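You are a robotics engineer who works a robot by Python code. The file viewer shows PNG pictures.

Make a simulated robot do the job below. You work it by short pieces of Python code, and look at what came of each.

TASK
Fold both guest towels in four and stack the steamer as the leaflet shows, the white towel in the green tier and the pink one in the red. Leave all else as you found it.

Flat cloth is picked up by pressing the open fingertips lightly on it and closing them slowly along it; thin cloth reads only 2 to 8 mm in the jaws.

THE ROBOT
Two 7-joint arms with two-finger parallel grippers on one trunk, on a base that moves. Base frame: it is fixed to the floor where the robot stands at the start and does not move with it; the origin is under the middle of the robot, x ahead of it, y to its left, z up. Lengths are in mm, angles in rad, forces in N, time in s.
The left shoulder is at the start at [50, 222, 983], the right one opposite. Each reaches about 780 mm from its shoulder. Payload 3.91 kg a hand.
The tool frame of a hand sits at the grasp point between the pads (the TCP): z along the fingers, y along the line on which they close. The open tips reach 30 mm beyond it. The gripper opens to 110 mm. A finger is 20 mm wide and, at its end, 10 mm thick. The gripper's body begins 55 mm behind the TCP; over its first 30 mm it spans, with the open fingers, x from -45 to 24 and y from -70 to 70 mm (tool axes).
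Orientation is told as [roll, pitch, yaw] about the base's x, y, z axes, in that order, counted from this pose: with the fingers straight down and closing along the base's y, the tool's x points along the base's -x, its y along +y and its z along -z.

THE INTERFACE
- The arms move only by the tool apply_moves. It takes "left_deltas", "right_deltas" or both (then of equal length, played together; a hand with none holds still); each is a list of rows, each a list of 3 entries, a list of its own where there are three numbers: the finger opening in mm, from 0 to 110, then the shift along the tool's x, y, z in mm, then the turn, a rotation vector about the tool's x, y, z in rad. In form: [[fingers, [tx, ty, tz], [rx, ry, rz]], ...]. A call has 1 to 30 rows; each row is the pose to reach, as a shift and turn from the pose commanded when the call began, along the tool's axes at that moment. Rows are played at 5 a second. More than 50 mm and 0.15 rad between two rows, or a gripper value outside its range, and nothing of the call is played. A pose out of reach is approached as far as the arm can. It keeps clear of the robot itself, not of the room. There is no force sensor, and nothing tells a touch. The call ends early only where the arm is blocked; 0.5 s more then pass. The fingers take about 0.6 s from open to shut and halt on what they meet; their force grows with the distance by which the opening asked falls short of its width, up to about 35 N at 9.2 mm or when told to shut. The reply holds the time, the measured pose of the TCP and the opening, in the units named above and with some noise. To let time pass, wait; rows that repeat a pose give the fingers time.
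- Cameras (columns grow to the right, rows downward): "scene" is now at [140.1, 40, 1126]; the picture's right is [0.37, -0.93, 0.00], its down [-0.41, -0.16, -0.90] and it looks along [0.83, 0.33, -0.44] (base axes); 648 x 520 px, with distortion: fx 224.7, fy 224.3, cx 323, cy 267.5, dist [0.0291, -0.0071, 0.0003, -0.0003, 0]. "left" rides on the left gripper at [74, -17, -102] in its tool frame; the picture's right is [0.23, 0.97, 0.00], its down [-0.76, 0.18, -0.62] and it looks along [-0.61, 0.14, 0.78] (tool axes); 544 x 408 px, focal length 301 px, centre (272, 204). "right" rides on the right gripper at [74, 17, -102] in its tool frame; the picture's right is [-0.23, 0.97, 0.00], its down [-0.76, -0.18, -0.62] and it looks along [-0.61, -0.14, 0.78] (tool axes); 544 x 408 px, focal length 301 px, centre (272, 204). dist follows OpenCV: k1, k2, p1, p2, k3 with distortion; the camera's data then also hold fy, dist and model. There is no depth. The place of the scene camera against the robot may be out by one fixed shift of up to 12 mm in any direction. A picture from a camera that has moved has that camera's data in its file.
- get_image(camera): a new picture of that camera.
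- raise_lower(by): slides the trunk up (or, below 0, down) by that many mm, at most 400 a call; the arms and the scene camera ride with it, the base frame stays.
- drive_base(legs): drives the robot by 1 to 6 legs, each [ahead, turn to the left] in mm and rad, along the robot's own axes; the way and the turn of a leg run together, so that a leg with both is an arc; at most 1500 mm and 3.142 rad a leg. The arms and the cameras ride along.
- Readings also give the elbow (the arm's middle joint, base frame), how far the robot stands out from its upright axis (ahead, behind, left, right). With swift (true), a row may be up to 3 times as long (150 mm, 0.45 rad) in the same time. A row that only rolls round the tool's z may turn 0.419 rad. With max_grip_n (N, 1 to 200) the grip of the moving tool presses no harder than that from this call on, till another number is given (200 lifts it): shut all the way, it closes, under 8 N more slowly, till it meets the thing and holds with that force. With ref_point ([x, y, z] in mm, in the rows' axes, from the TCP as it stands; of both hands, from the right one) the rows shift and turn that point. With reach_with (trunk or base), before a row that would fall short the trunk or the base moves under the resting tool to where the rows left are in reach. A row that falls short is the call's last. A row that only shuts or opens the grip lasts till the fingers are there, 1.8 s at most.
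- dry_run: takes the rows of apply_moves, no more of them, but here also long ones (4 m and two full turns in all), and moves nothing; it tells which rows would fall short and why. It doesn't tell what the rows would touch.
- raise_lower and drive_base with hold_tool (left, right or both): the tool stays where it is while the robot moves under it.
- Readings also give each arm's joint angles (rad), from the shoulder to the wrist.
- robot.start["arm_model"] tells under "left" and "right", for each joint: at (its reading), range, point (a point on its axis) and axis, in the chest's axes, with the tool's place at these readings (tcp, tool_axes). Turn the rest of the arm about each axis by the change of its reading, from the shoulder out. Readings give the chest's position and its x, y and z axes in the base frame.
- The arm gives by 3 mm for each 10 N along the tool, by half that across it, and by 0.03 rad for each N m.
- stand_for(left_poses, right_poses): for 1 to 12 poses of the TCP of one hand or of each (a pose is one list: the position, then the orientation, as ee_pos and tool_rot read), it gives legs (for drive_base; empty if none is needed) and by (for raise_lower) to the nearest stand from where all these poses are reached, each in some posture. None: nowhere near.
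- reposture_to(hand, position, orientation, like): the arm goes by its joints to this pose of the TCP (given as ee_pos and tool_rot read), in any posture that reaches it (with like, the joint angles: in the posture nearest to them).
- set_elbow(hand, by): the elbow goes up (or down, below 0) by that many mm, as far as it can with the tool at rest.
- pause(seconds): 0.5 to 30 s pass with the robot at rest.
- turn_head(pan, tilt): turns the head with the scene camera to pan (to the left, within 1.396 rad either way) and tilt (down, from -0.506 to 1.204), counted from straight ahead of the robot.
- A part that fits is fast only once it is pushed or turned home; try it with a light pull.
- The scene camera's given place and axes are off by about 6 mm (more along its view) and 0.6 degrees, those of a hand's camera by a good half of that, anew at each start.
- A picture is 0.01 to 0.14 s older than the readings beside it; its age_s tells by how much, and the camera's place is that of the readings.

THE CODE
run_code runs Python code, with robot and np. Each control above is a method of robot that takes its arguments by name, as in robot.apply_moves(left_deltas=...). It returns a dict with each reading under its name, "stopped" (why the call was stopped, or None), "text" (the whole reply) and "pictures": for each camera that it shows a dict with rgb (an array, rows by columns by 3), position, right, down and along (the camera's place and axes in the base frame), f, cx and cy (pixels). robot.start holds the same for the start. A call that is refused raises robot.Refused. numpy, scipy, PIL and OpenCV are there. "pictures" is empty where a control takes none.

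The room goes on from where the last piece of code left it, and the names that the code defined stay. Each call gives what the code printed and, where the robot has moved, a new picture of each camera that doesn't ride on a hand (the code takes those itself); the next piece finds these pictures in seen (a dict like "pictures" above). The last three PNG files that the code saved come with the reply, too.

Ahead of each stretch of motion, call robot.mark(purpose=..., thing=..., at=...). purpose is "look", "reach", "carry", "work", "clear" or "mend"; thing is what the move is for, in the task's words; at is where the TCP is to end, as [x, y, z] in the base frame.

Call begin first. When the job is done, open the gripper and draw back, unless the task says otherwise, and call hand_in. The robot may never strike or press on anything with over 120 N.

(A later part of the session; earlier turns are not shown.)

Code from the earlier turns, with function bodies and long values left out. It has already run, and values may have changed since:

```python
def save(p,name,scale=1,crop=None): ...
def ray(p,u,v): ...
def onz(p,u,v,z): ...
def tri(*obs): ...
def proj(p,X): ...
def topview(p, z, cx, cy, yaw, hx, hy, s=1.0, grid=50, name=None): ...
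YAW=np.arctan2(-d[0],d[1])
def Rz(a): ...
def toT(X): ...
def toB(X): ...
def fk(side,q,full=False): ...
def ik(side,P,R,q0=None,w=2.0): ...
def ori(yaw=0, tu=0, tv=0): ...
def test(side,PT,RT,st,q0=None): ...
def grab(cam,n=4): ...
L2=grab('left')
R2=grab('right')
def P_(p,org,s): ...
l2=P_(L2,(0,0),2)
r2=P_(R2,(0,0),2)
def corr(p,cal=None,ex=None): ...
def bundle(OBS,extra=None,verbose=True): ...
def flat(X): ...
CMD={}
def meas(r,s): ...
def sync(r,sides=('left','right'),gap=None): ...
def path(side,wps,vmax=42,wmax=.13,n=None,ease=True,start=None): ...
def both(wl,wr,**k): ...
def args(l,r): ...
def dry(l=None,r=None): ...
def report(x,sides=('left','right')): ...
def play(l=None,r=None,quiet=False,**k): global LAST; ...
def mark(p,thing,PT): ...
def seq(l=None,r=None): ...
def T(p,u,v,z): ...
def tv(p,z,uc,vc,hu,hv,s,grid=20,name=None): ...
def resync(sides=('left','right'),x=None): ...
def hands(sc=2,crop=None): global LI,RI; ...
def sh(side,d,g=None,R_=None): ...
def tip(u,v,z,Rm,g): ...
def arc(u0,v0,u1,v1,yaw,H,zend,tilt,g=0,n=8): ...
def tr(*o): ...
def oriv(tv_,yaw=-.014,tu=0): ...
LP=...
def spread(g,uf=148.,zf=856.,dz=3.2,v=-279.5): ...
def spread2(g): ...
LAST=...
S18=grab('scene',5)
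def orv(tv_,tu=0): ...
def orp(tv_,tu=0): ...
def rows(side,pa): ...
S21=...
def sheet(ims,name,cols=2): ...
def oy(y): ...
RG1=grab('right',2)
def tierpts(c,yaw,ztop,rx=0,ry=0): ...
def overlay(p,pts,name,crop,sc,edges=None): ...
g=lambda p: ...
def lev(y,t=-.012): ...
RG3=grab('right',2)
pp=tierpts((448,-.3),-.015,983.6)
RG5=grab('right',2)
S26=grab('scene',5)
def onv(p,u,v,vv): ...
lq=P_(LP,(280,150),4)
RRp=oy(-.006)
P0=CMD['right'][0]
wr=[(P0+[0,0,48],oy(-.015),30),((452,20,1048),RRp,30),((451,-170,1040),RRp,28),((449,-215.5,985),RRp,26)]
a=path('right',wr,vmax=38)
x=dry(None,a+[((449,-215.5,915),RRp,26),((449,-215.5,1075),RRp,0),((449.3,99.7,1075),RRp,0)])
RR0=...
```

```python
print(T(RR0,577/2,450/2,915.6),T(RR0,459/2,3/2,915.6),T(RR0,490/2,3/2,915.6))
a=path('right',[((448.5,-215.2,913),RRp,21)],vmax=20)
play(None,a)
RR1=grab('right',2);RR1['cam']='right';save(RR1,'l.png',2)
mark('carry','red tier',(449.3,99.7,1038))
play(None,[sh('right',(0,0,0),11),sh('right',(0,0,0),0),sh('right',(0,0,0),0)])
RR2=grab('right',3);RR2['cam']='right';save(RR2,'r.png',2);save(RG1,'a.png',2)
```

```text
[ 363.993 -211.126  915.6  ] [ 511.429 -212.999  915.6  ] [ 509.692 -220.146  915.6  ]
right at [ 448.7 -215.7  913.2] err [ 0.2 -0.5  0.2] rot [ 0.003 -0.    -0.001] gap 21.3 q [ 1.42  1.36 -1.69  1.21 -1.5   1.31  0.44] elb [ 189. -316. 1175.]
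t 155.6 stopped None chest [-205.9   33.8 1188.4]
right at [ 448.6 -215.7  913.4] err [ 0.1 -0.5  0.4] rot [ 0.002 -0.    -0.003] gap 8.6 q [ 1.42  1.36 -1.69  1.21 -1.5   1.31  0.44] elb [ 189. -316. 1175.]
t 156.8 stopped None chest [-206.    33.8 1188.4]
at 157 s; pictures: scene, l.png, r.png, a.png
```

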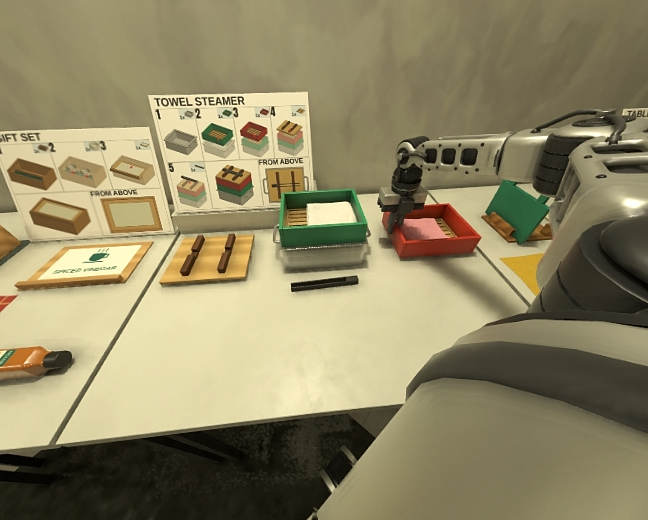

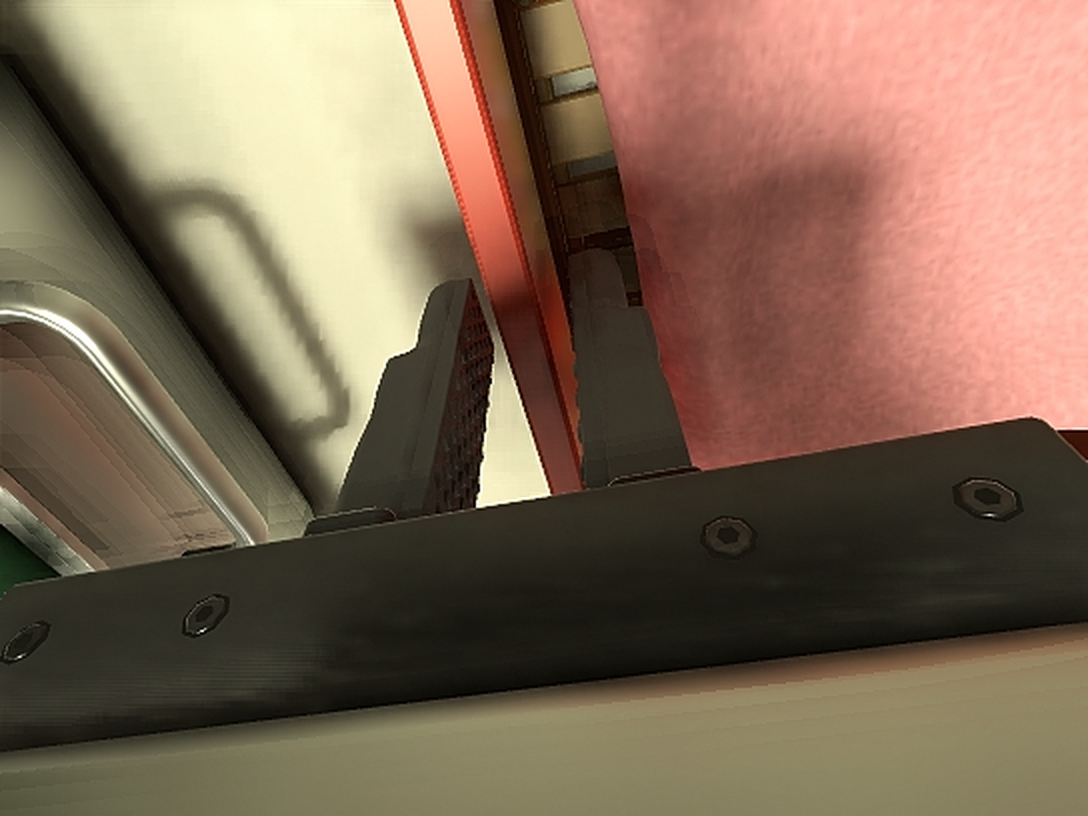

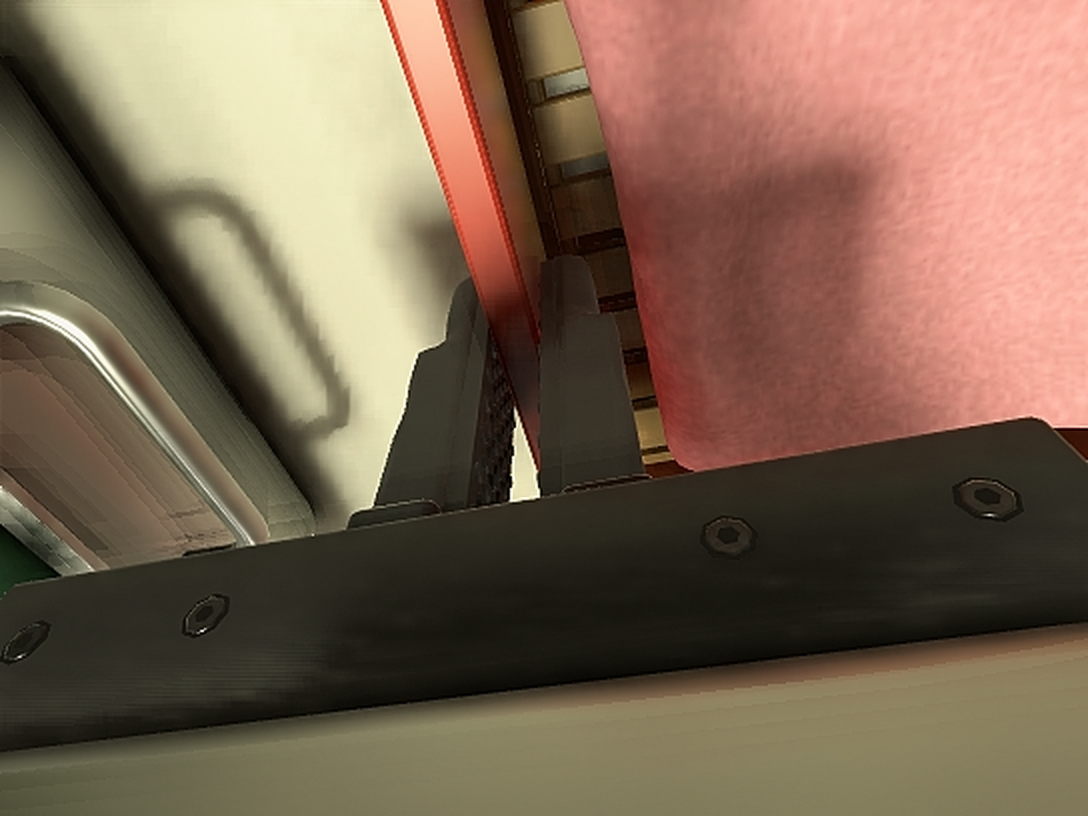

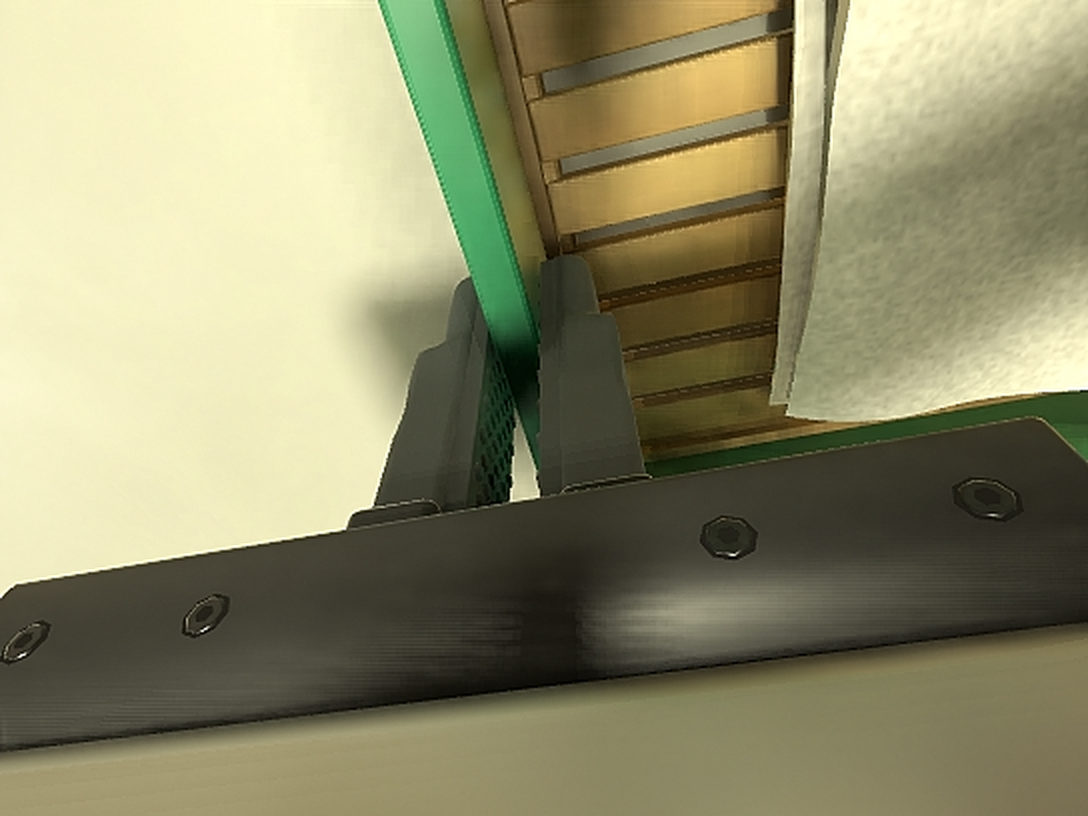

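```python
wr=[((448.5,-215,985),lev(-.006),0),((448.7,-190,1055),lev(-.008),0),((449,-110,1075),lev(-.012),0),((449,60,1072),lev(-.015),0),((449,100,1053),lev(-.015),0)]
a=path('right',wr,vmax=27)
x=dry(None,a)
if x['text'].startswith('every'):
    play(None,a)
    RR3=grab('right',2);RR3['cam']='right';save(RR3,'r.png',2)
    S28=grab('scene',4);S28['cam']='scene'
    pp=tierpts((448,.5),-.015,987);pp.update({k+'r':v for k,v in tierpts((448,.5),-.015,1055.6).items()})
    overlay(S28,pp,'a.png',(255,140,395,280),8)
```

```text
every row is in reach
right at [ 449.1  100.5 1052.8] err [ 0.1  0.5 -0.2] rot [-0.    -0.001  0.   ] gap 0.1 q [ 1.69  0.62 -1.59  0.93 -1.53  1.67  0.92] elb [ 256. -109. 1213.]
t 160.9 stopped None chest [-205.6   32.9 1185.8]
at 161 s; pictures: scene, r.png, a.png
```

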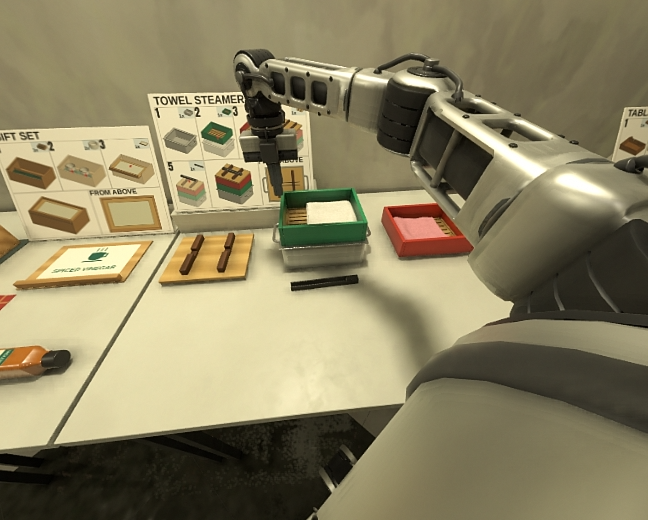

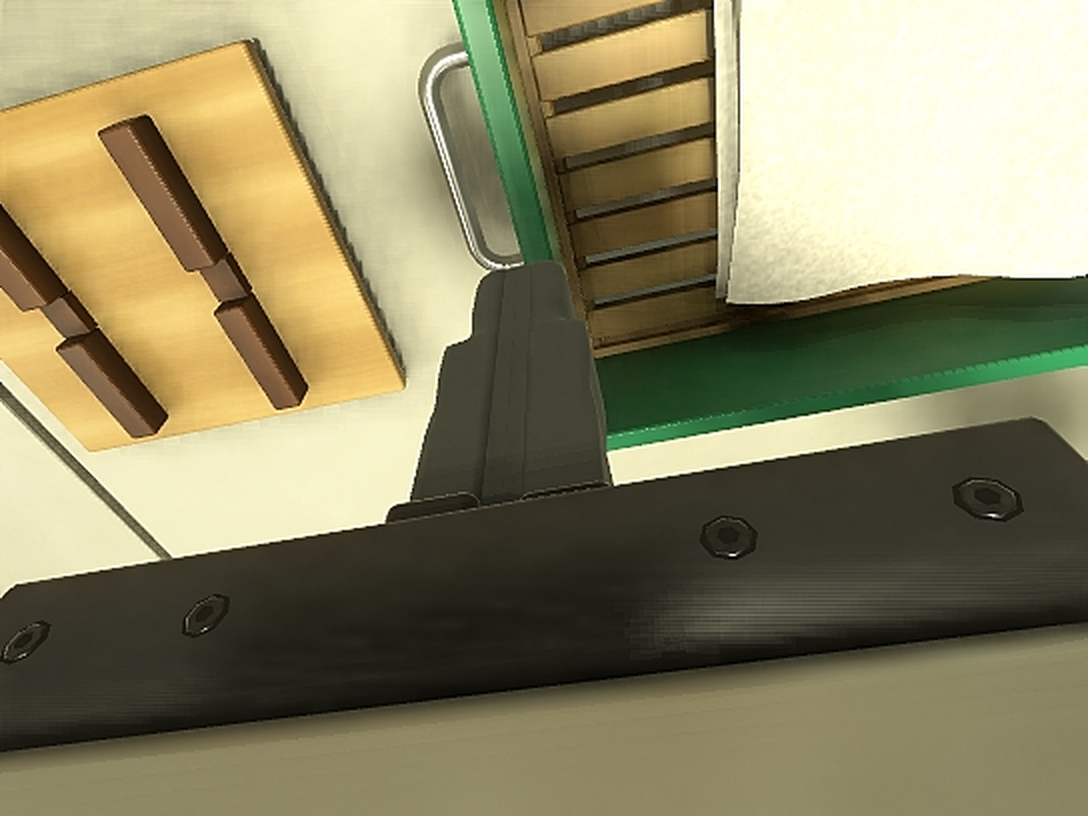

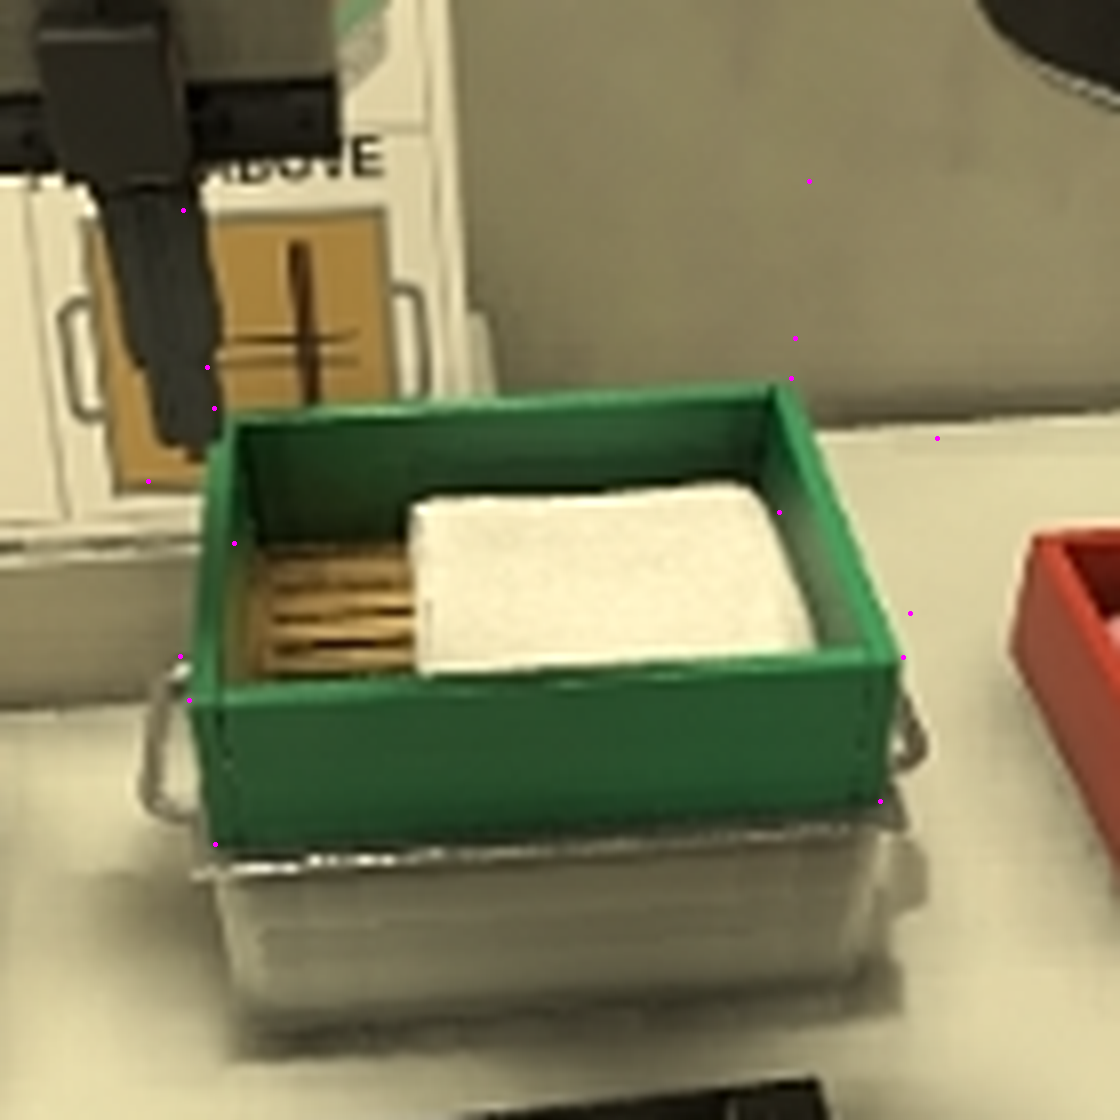

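```python
print(LAST['text'])
sheet([tv(p_,915.6,448,-316,110,130,2.5) for p_ in (S21,S28)],'a.png')
save(S28,'b.png',8,(365,170,505,275))
```

```text
time: 160.9
left_ee_pos: [272.3, 478.4, 1100.6]
left_tool_rot: [-0.003, -0.002, 1.233]
left_finger_gap: 54.7
left_joint angles: [1.827, 1.213, -1.456, 2.199, -1.283, 1.799, -1.89]
left_elbow: [-9.0, 463.2, 1218.6]
right_ee_pos: [893.2, 378.9, 1052.8]
right_tool_rot: [0.012, 0.001, -2.747]
right_finger_gap: 0.1
right_joint angles: [1.686, 0.621, -1.592, 0.932, -1.531, 1.674, 0.922]
right_elbow: [799.7, 109.5, 1212.9]
right joints allow a turn about the tool's z of: [2.094, -3.84]
trunk travel left (down, up): [-428.0, 55.0]
robot x, y, heading: [316.9, 55.1, 1.004]
stands out: [655.0, 293.0, 557.0, 436.0]
chest position: [319.5, 56.2, 1185.8]
chest axes: [[0.5362, 0.8441, 0.0001], [-0.8441, 0.5362, 0.0001], [0.0, -0.0001, 1.0]]
head pan, tilt: [-0.698, 0.801]
at 161 s; pictures: a.png, b.png
```

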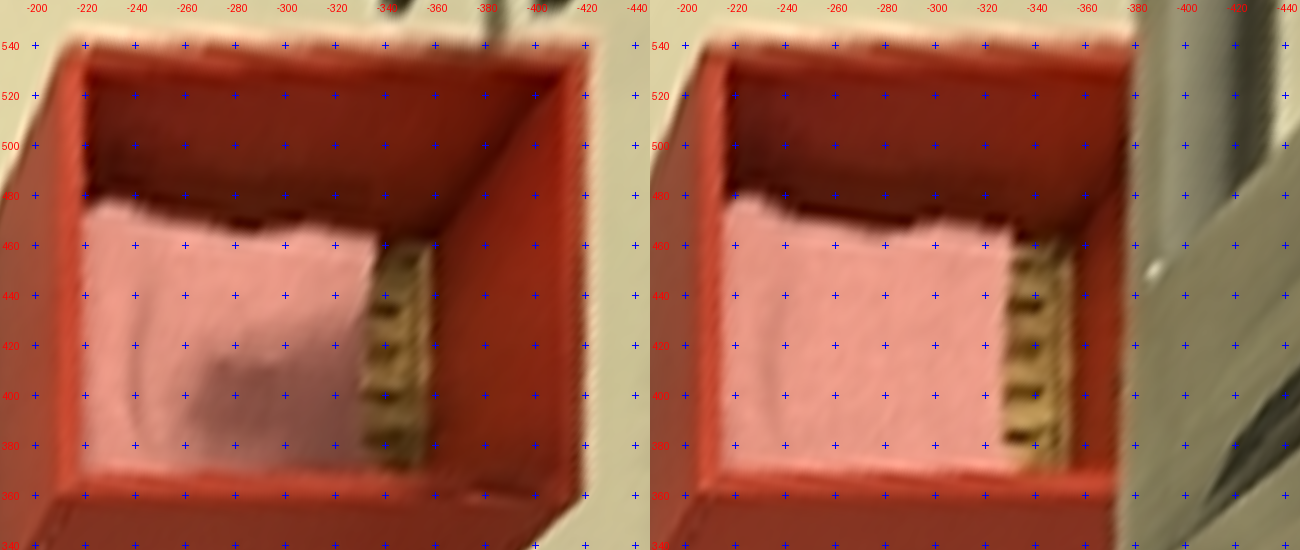

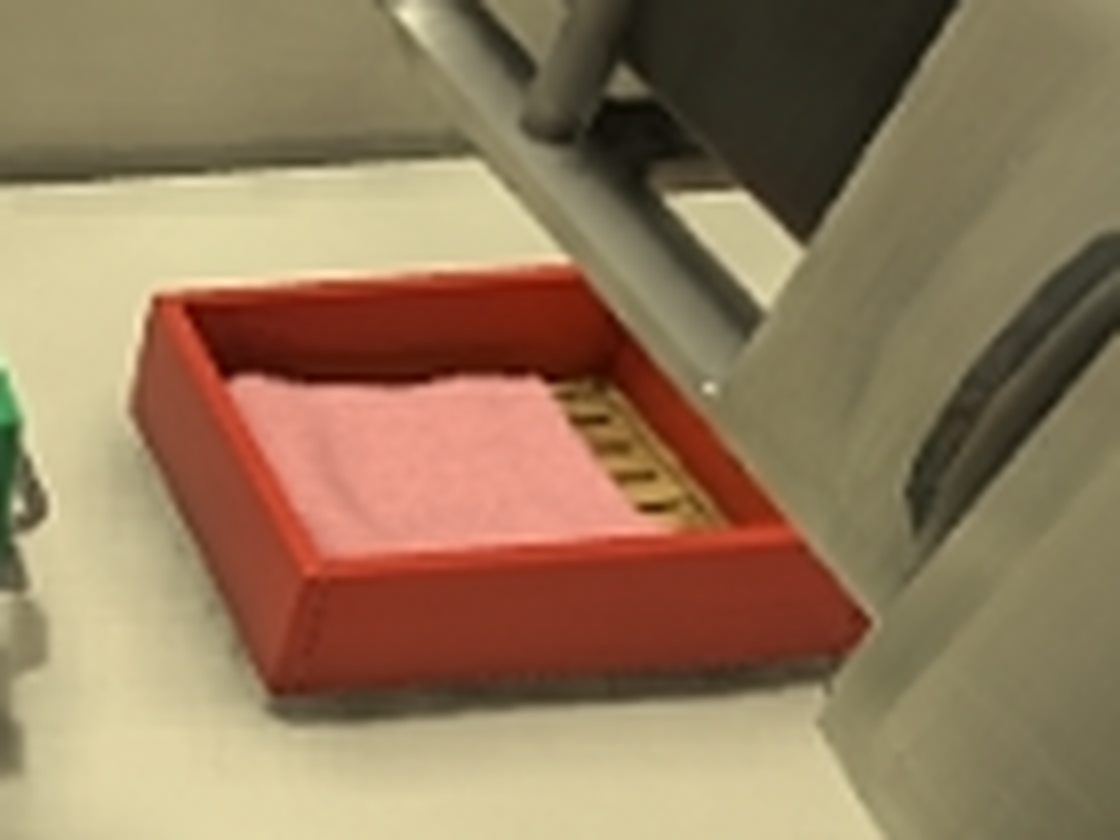

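```python
RLID=RR3
mark('mend','red tier',(448.5,-213,900))
wr=[((449,-60,1052),oy(-.01),14),((449,-180,1035),RRp,21),((448.5,-213,965),RRp,21)]
a=path('right',wr,vmax=40)
play(None,a)
RR0=grab('right',3);RR0['cam']='right';save(RR0,'r.png',2)
tv(RR0,915.6,430,-250,100,90,5,grid=10,name='a.png')
```

```text
right at [ 450.3 -211.8  966.9] err [1.8 1.2 1.9] rot [ 0.004  0.001 -0.002] gap 20.6 q [ 1.52  1.39 -1.6   1.25 -1.55  1.48  0.46] elb [ 181. -321. 1182.]
t 163.5 stopped None chest [-205.7   33.  1185.8]
at 163 s; pictures: scene, r.png, a.png
```

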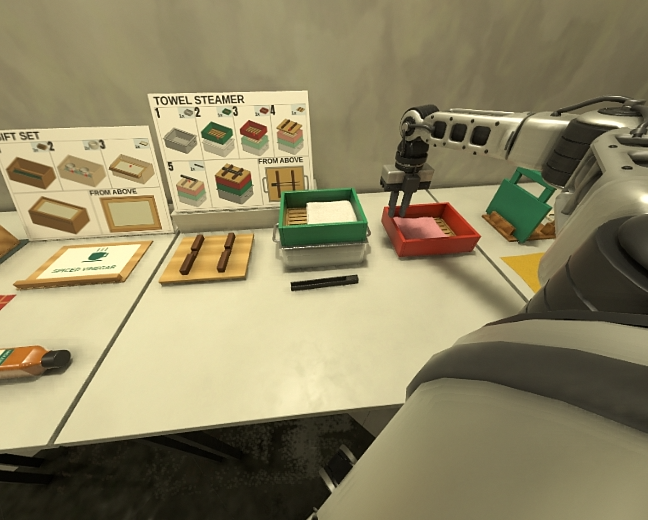

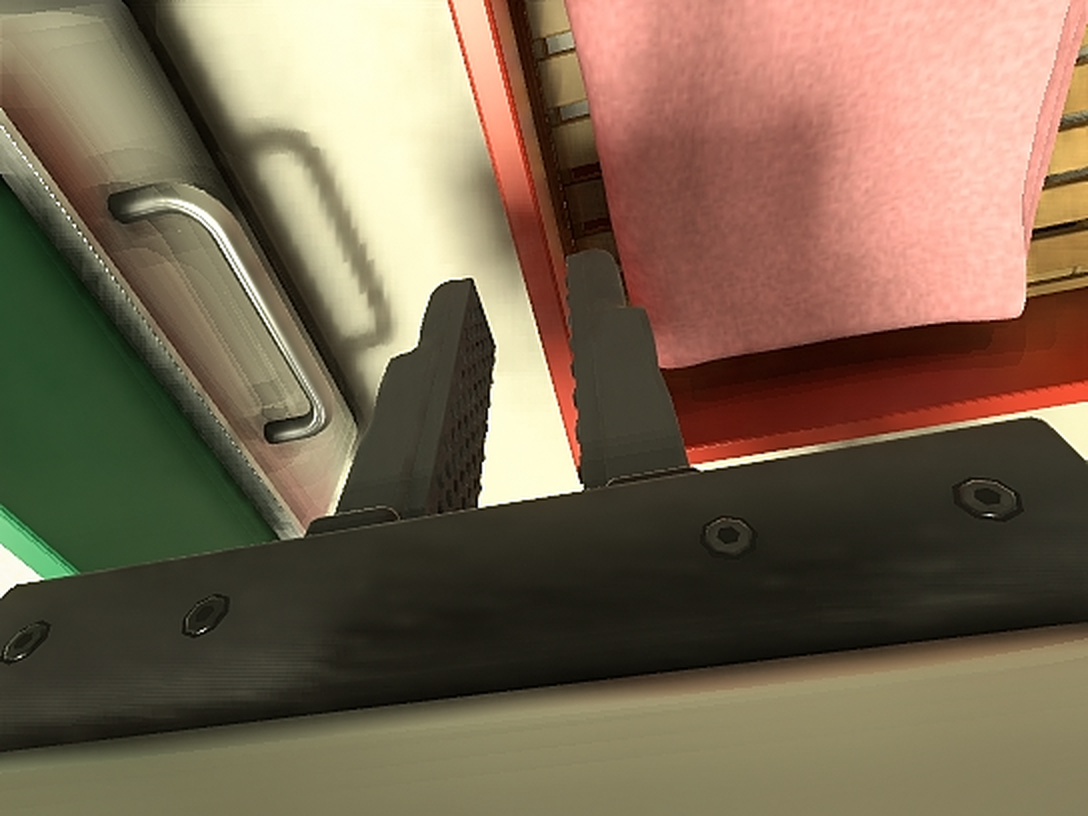

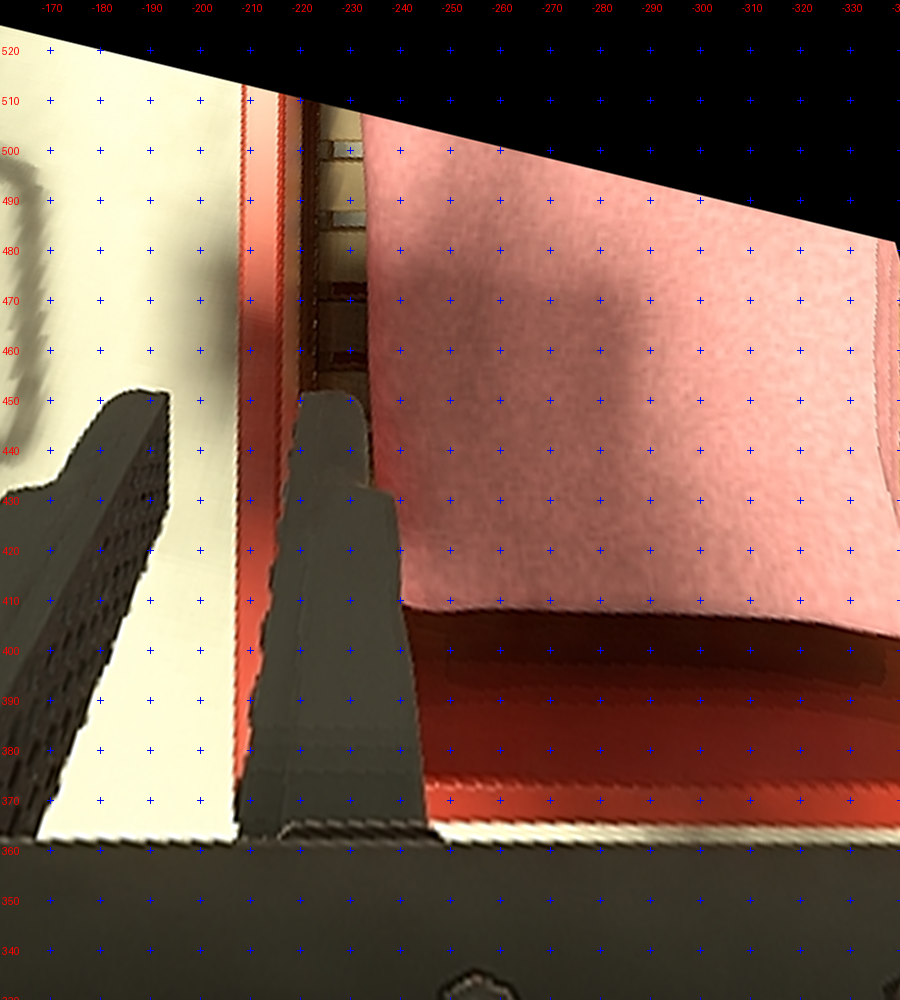

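```python
RRp=oy(-.008)
a=path('right',[((448.5,-213,900),RRp,21)],vmax=20)
play(None,a,quiet=True)
mark('carry','red tier',(449,100,1025))
play(None,[sh('right',(0,0,0),11),sh('right',(0,0,0),0),sh('right',(0,0,0),0)],max_grip_n=200)
RR2=grab('right',2);RR2['cam']='right';save(RR2,'l.png',2)
play(None,path('right',[((448.5,-213,922),RRp,0)],vmax=7))
RR3=grab('right',2);RR3['cam']='right';save(RR3,'r.png',2)
S29=grab('scene',3);S29['cam']='scene';save(S29,'a.png',8,(365,160,505,275))
```

```text
right at [ 446.6 -213.7  900.7] err [-1.9 -0.7  0.7] rot [ 0.003  0.001 -0.002] gap 8.6 q [ 1.4   1.35 -1.69  1.2  -1.5   1.29  0.44] elb [ 188. -313. 1171.]
t 165.9 stopped None chest [-204.1   34.2 1188.5]
right at [ 448.8 -212.4  923.6] err [0.3 0.6 1.6] rot [0.006 0.003 0.   ] gap 8.6 q [ 1.43  1.37 -1.66  1.22 -1.51  1.35  0.45] elb [ 186. -315. 1175.]
t 167.4 stopped None chest [-203.8   33.9 1188.5]
at 167 s; pictures: scene, l.png, r.png, a.png
```

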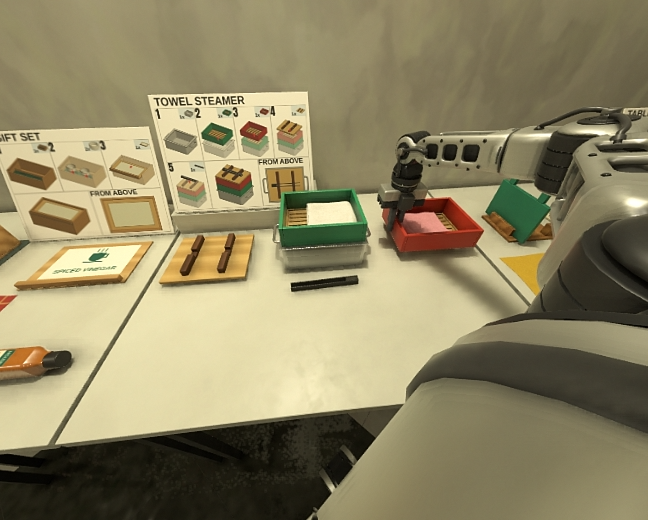

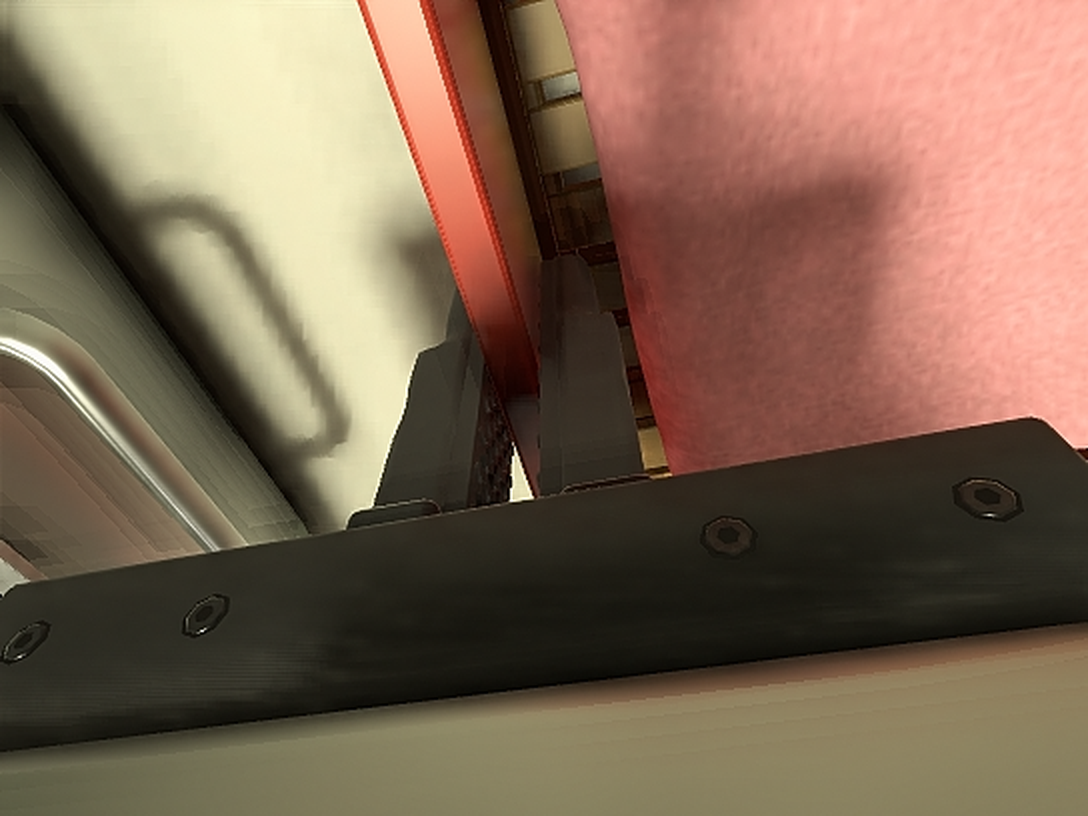

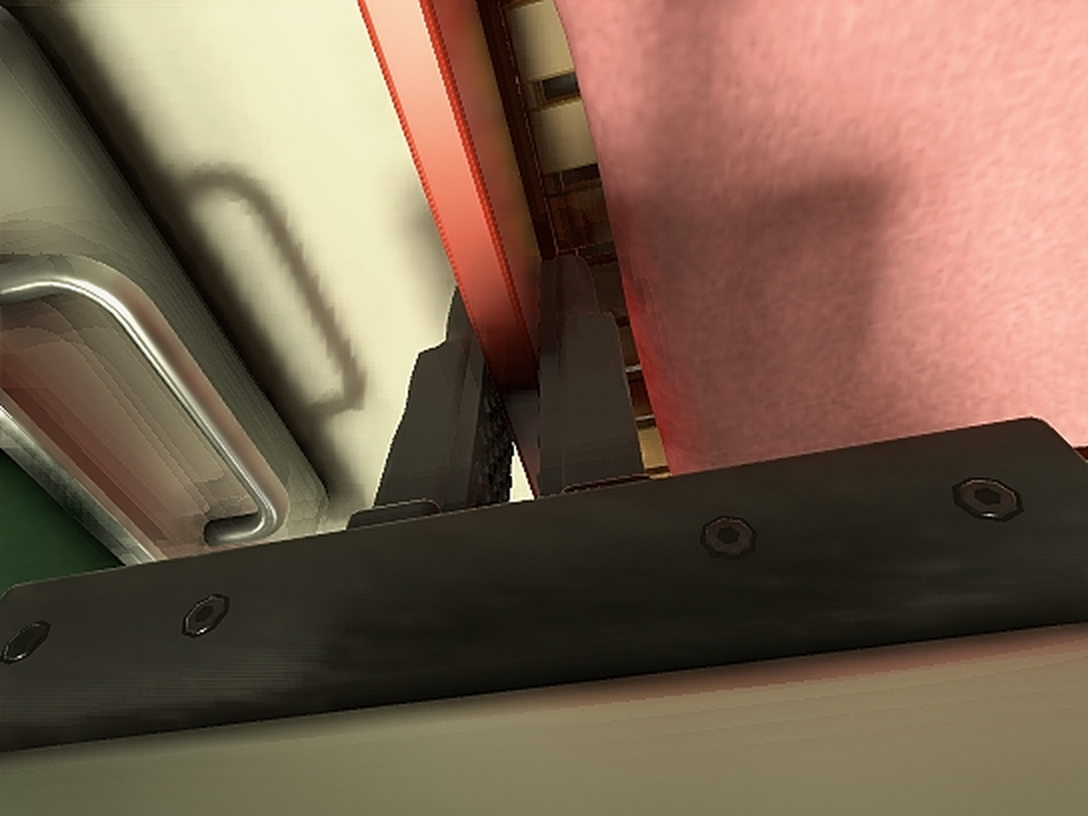

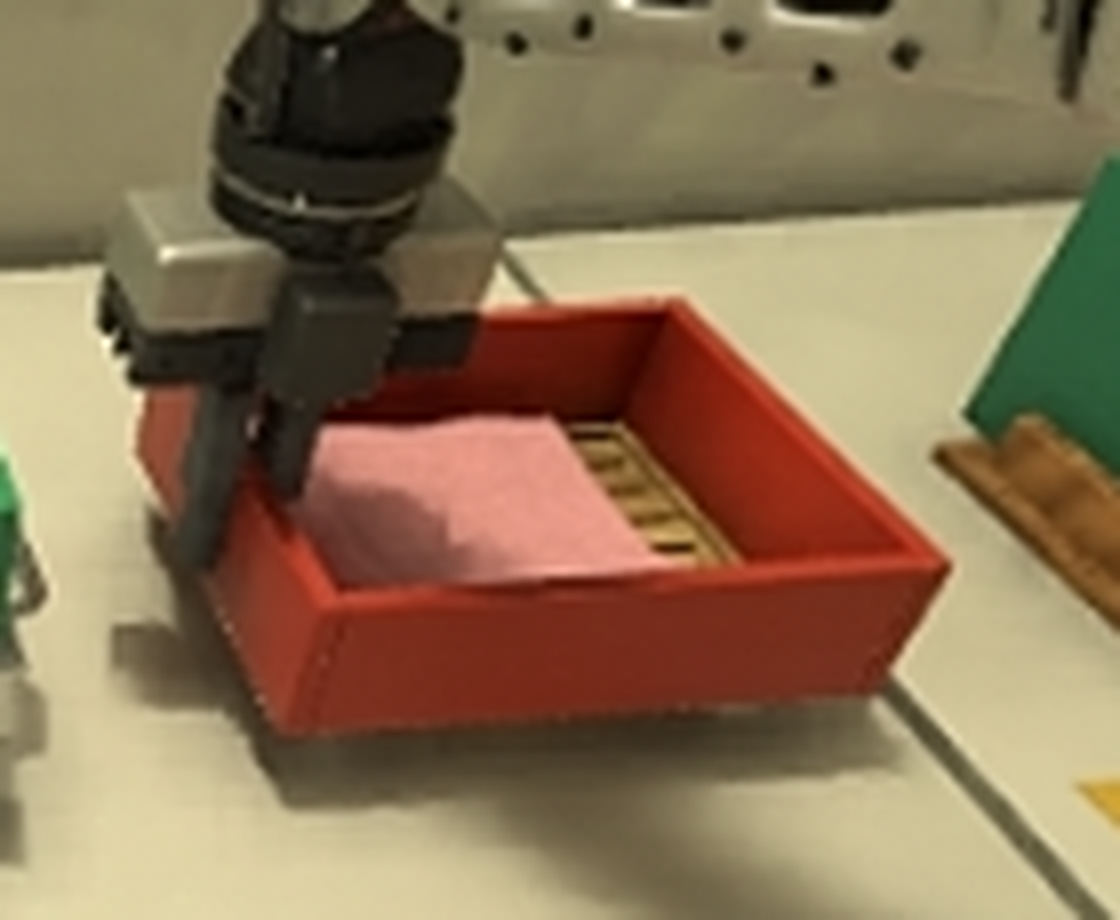

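```python
def toolpt(u,v,zt):
    o=np.array([74,17,-102.]);d=np.array([-.23,.97,0])*(u-272)/301.2+np.array([-.76,-.18,-.62])*(v-204)/301.2+np.array([-.61,-.14,.78])
    return o+d*(zt-o[2])/d[2]
for nm,pts,zt in [('g',[(543,96),(562,179)],49.5),('r',[(544,104),(568,192)],38.4)]:
    print(nm,[toolpt(x/2,y/2,zt).round(1) for x,y in pts])
wr=[((448.5,-213,975),lev(-.008,-.008),0),((448.7,-190,1042),lev(-.01,-.008),0),((449,-110,1062),lev(-.012,-.008),0),((449,60,1059),lev(-.015,-.008),0),((449,100,1040),lev(-.015,-.008),0)]
a=path('right',wr,vmax=22)
x=dry(None,a)
if x['text'].startswith('every'):
    play(None,a)
    RR4=grab('right',2);RR4['cam']='right';save(RR4,'r.png',2)
    S28=grab('scene',4);S28['cam']='scene'
    overlay(S28,pp,'a.png',(255,140,395,280),8)
```

```text
g [array([44.3, 10.3, 49.5]), array([25.1, 10.6, 49.5])]
r [array([44.9, 10.7, 38.4]), array([25.4, 11.8, 38.4])]
every row is in reach
right at [ 451.6  100.9 1040.1] err [2.6 0.9 0.1] rot [ 0.002 -0.001  0.006] gap 8.6 q [ 1.65  0.63 -1.55  0.94 -1.57  1.66  0.92] elb [ 258. -114. 1206.]
t 172.1 stopped None chest [-204.2   34.9 1185. ]
at 172 s; pictures: scene, r.png, a.png
```

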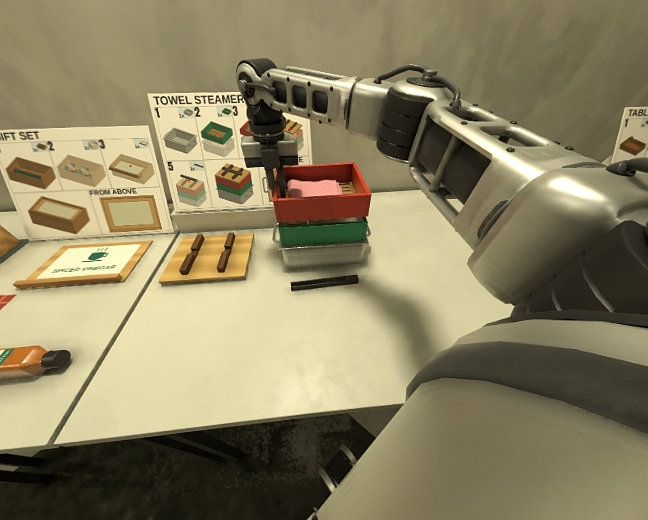

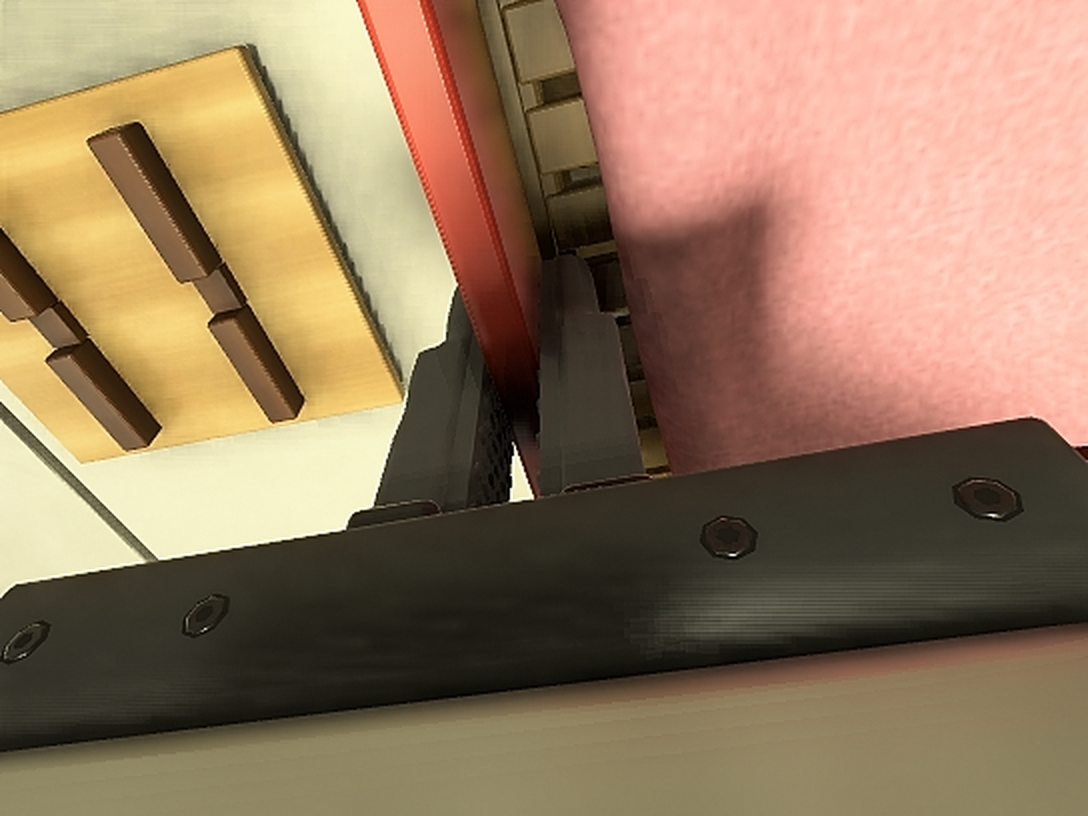

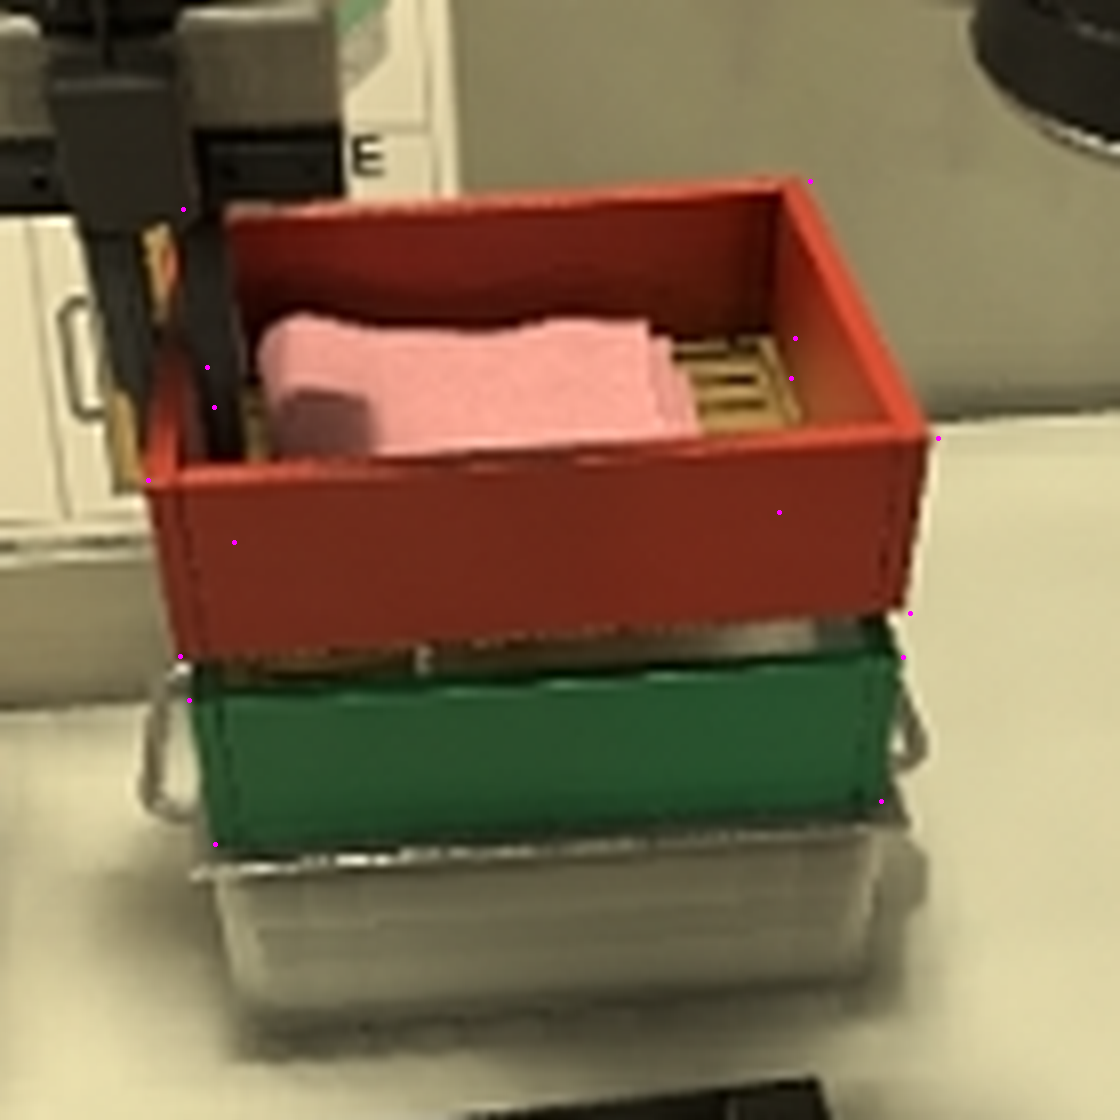

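```python
a=path('right',[((448.4,99.8,1024),lev(-.015,-.005),0)],vmax=4,ease=False)
play(None,a)
RR5=grab('right',2);RR5['cam']='right';save(RR5,'r.png',2)
S30=grab('scene',4);S30['cam']='scene'
pp=tierpts((448,.5),-.015,987);pp.update({k+'r':v for k,v in tierpts((448,.5),-.015,1040.7).items()})
overlay(S30,pp,'a.png',(255,140,395,280),8)
```

```text
right at [ 449.2  101.9 1027.2] err [0.8 2.1 3.2] rot [ 0.003 -0.002 -0.003] gap 8.6 q [ 1.64  0.64 -1.58  0.96 -1.54  1.62  0.94] elb [ 257. -115. 1206.]
t 173.4 stopped None chest [-204.7   34.9 1185.1]
at 173 s; pictures: scene, r.png, a.png
```

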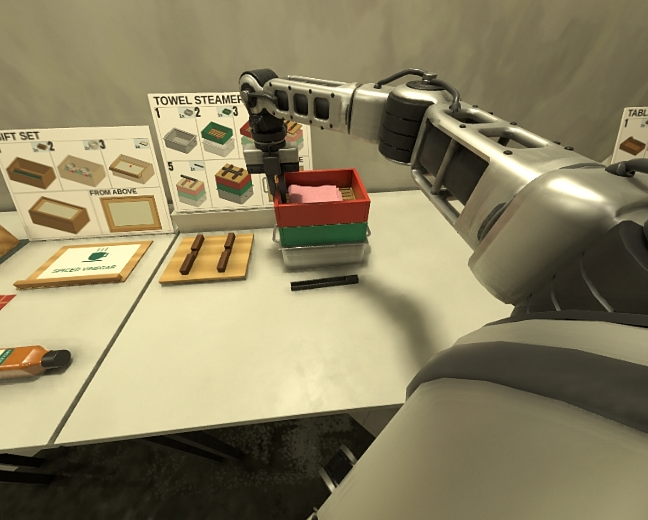

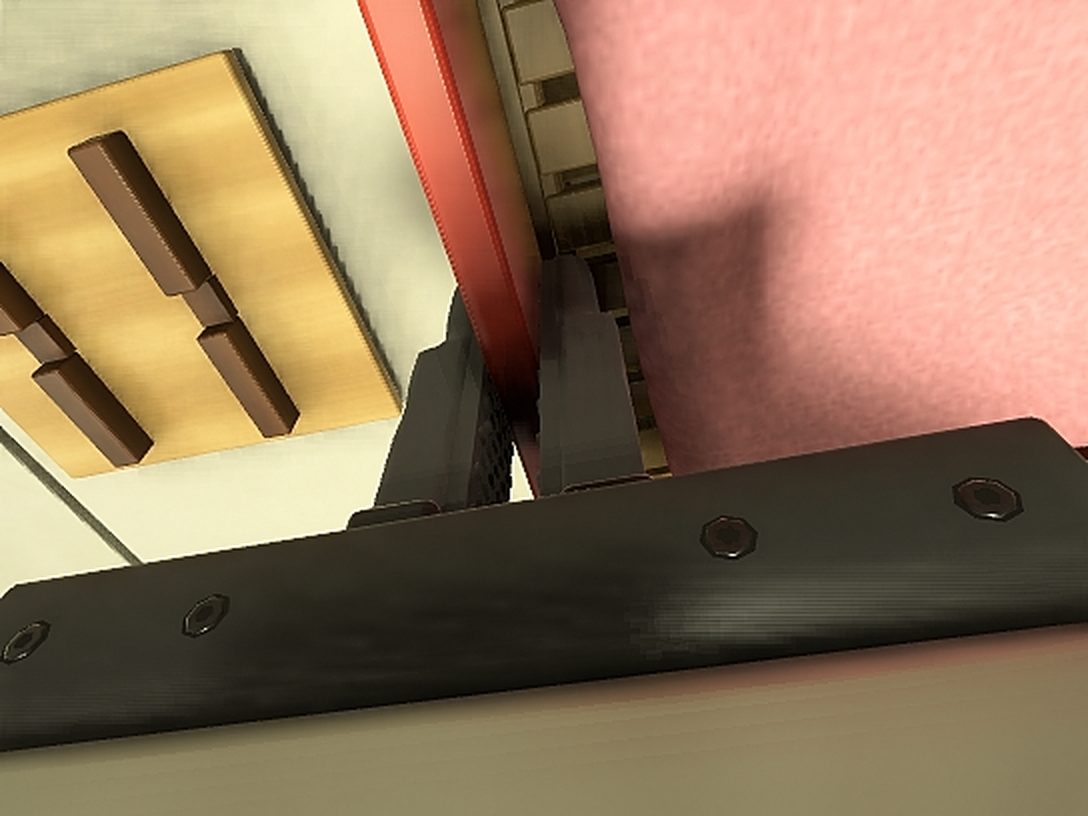

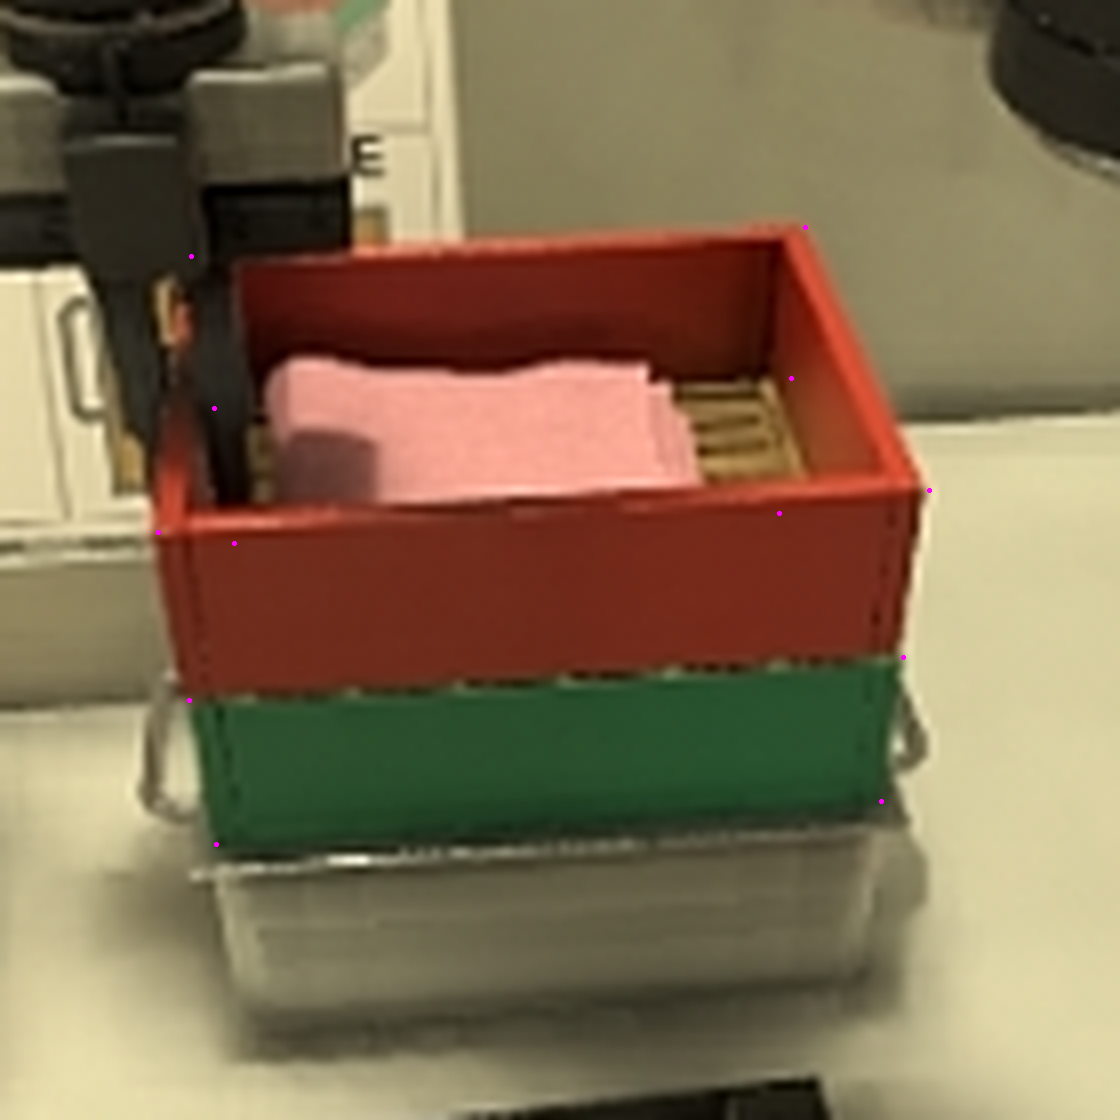

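```python
rg3=P_(RG3,(0,0),2);rl=P_(RLID,(0,0),2);r5=P_(RR5,(0,0),2)
print(T(*rl(249,39),864.6),T(*rl(405,387),864.6),T(*rl(92,452),864.6))
# rib top corners
print('R rib near end top', tr(rl(278,409),r2(717,301),l2(342,377)),tr(rl(298,405),l2(343,378)))
sheet([tv(p_,zz,424,313,110,125,2.6,grid=10) for p_,zz in ((RLID,880),(R2,880),(L2,880),(S18,880))],'a.png')
save(RG3,'b.png',5,(0,60,200,280))
```

```text
[512.91  203.624 864.6  ] [331.908 209.077 864.6  ] [334.167 420.821 864.6  ]
R rib near end top (array([346.1, 264.7, 881.2]), array([11.1,  6. ,  5.5])) (array([344.7, 264. , 879.6]), array([2.2, 2.2]))
at 173 s; pictures: a.png, b.png
```

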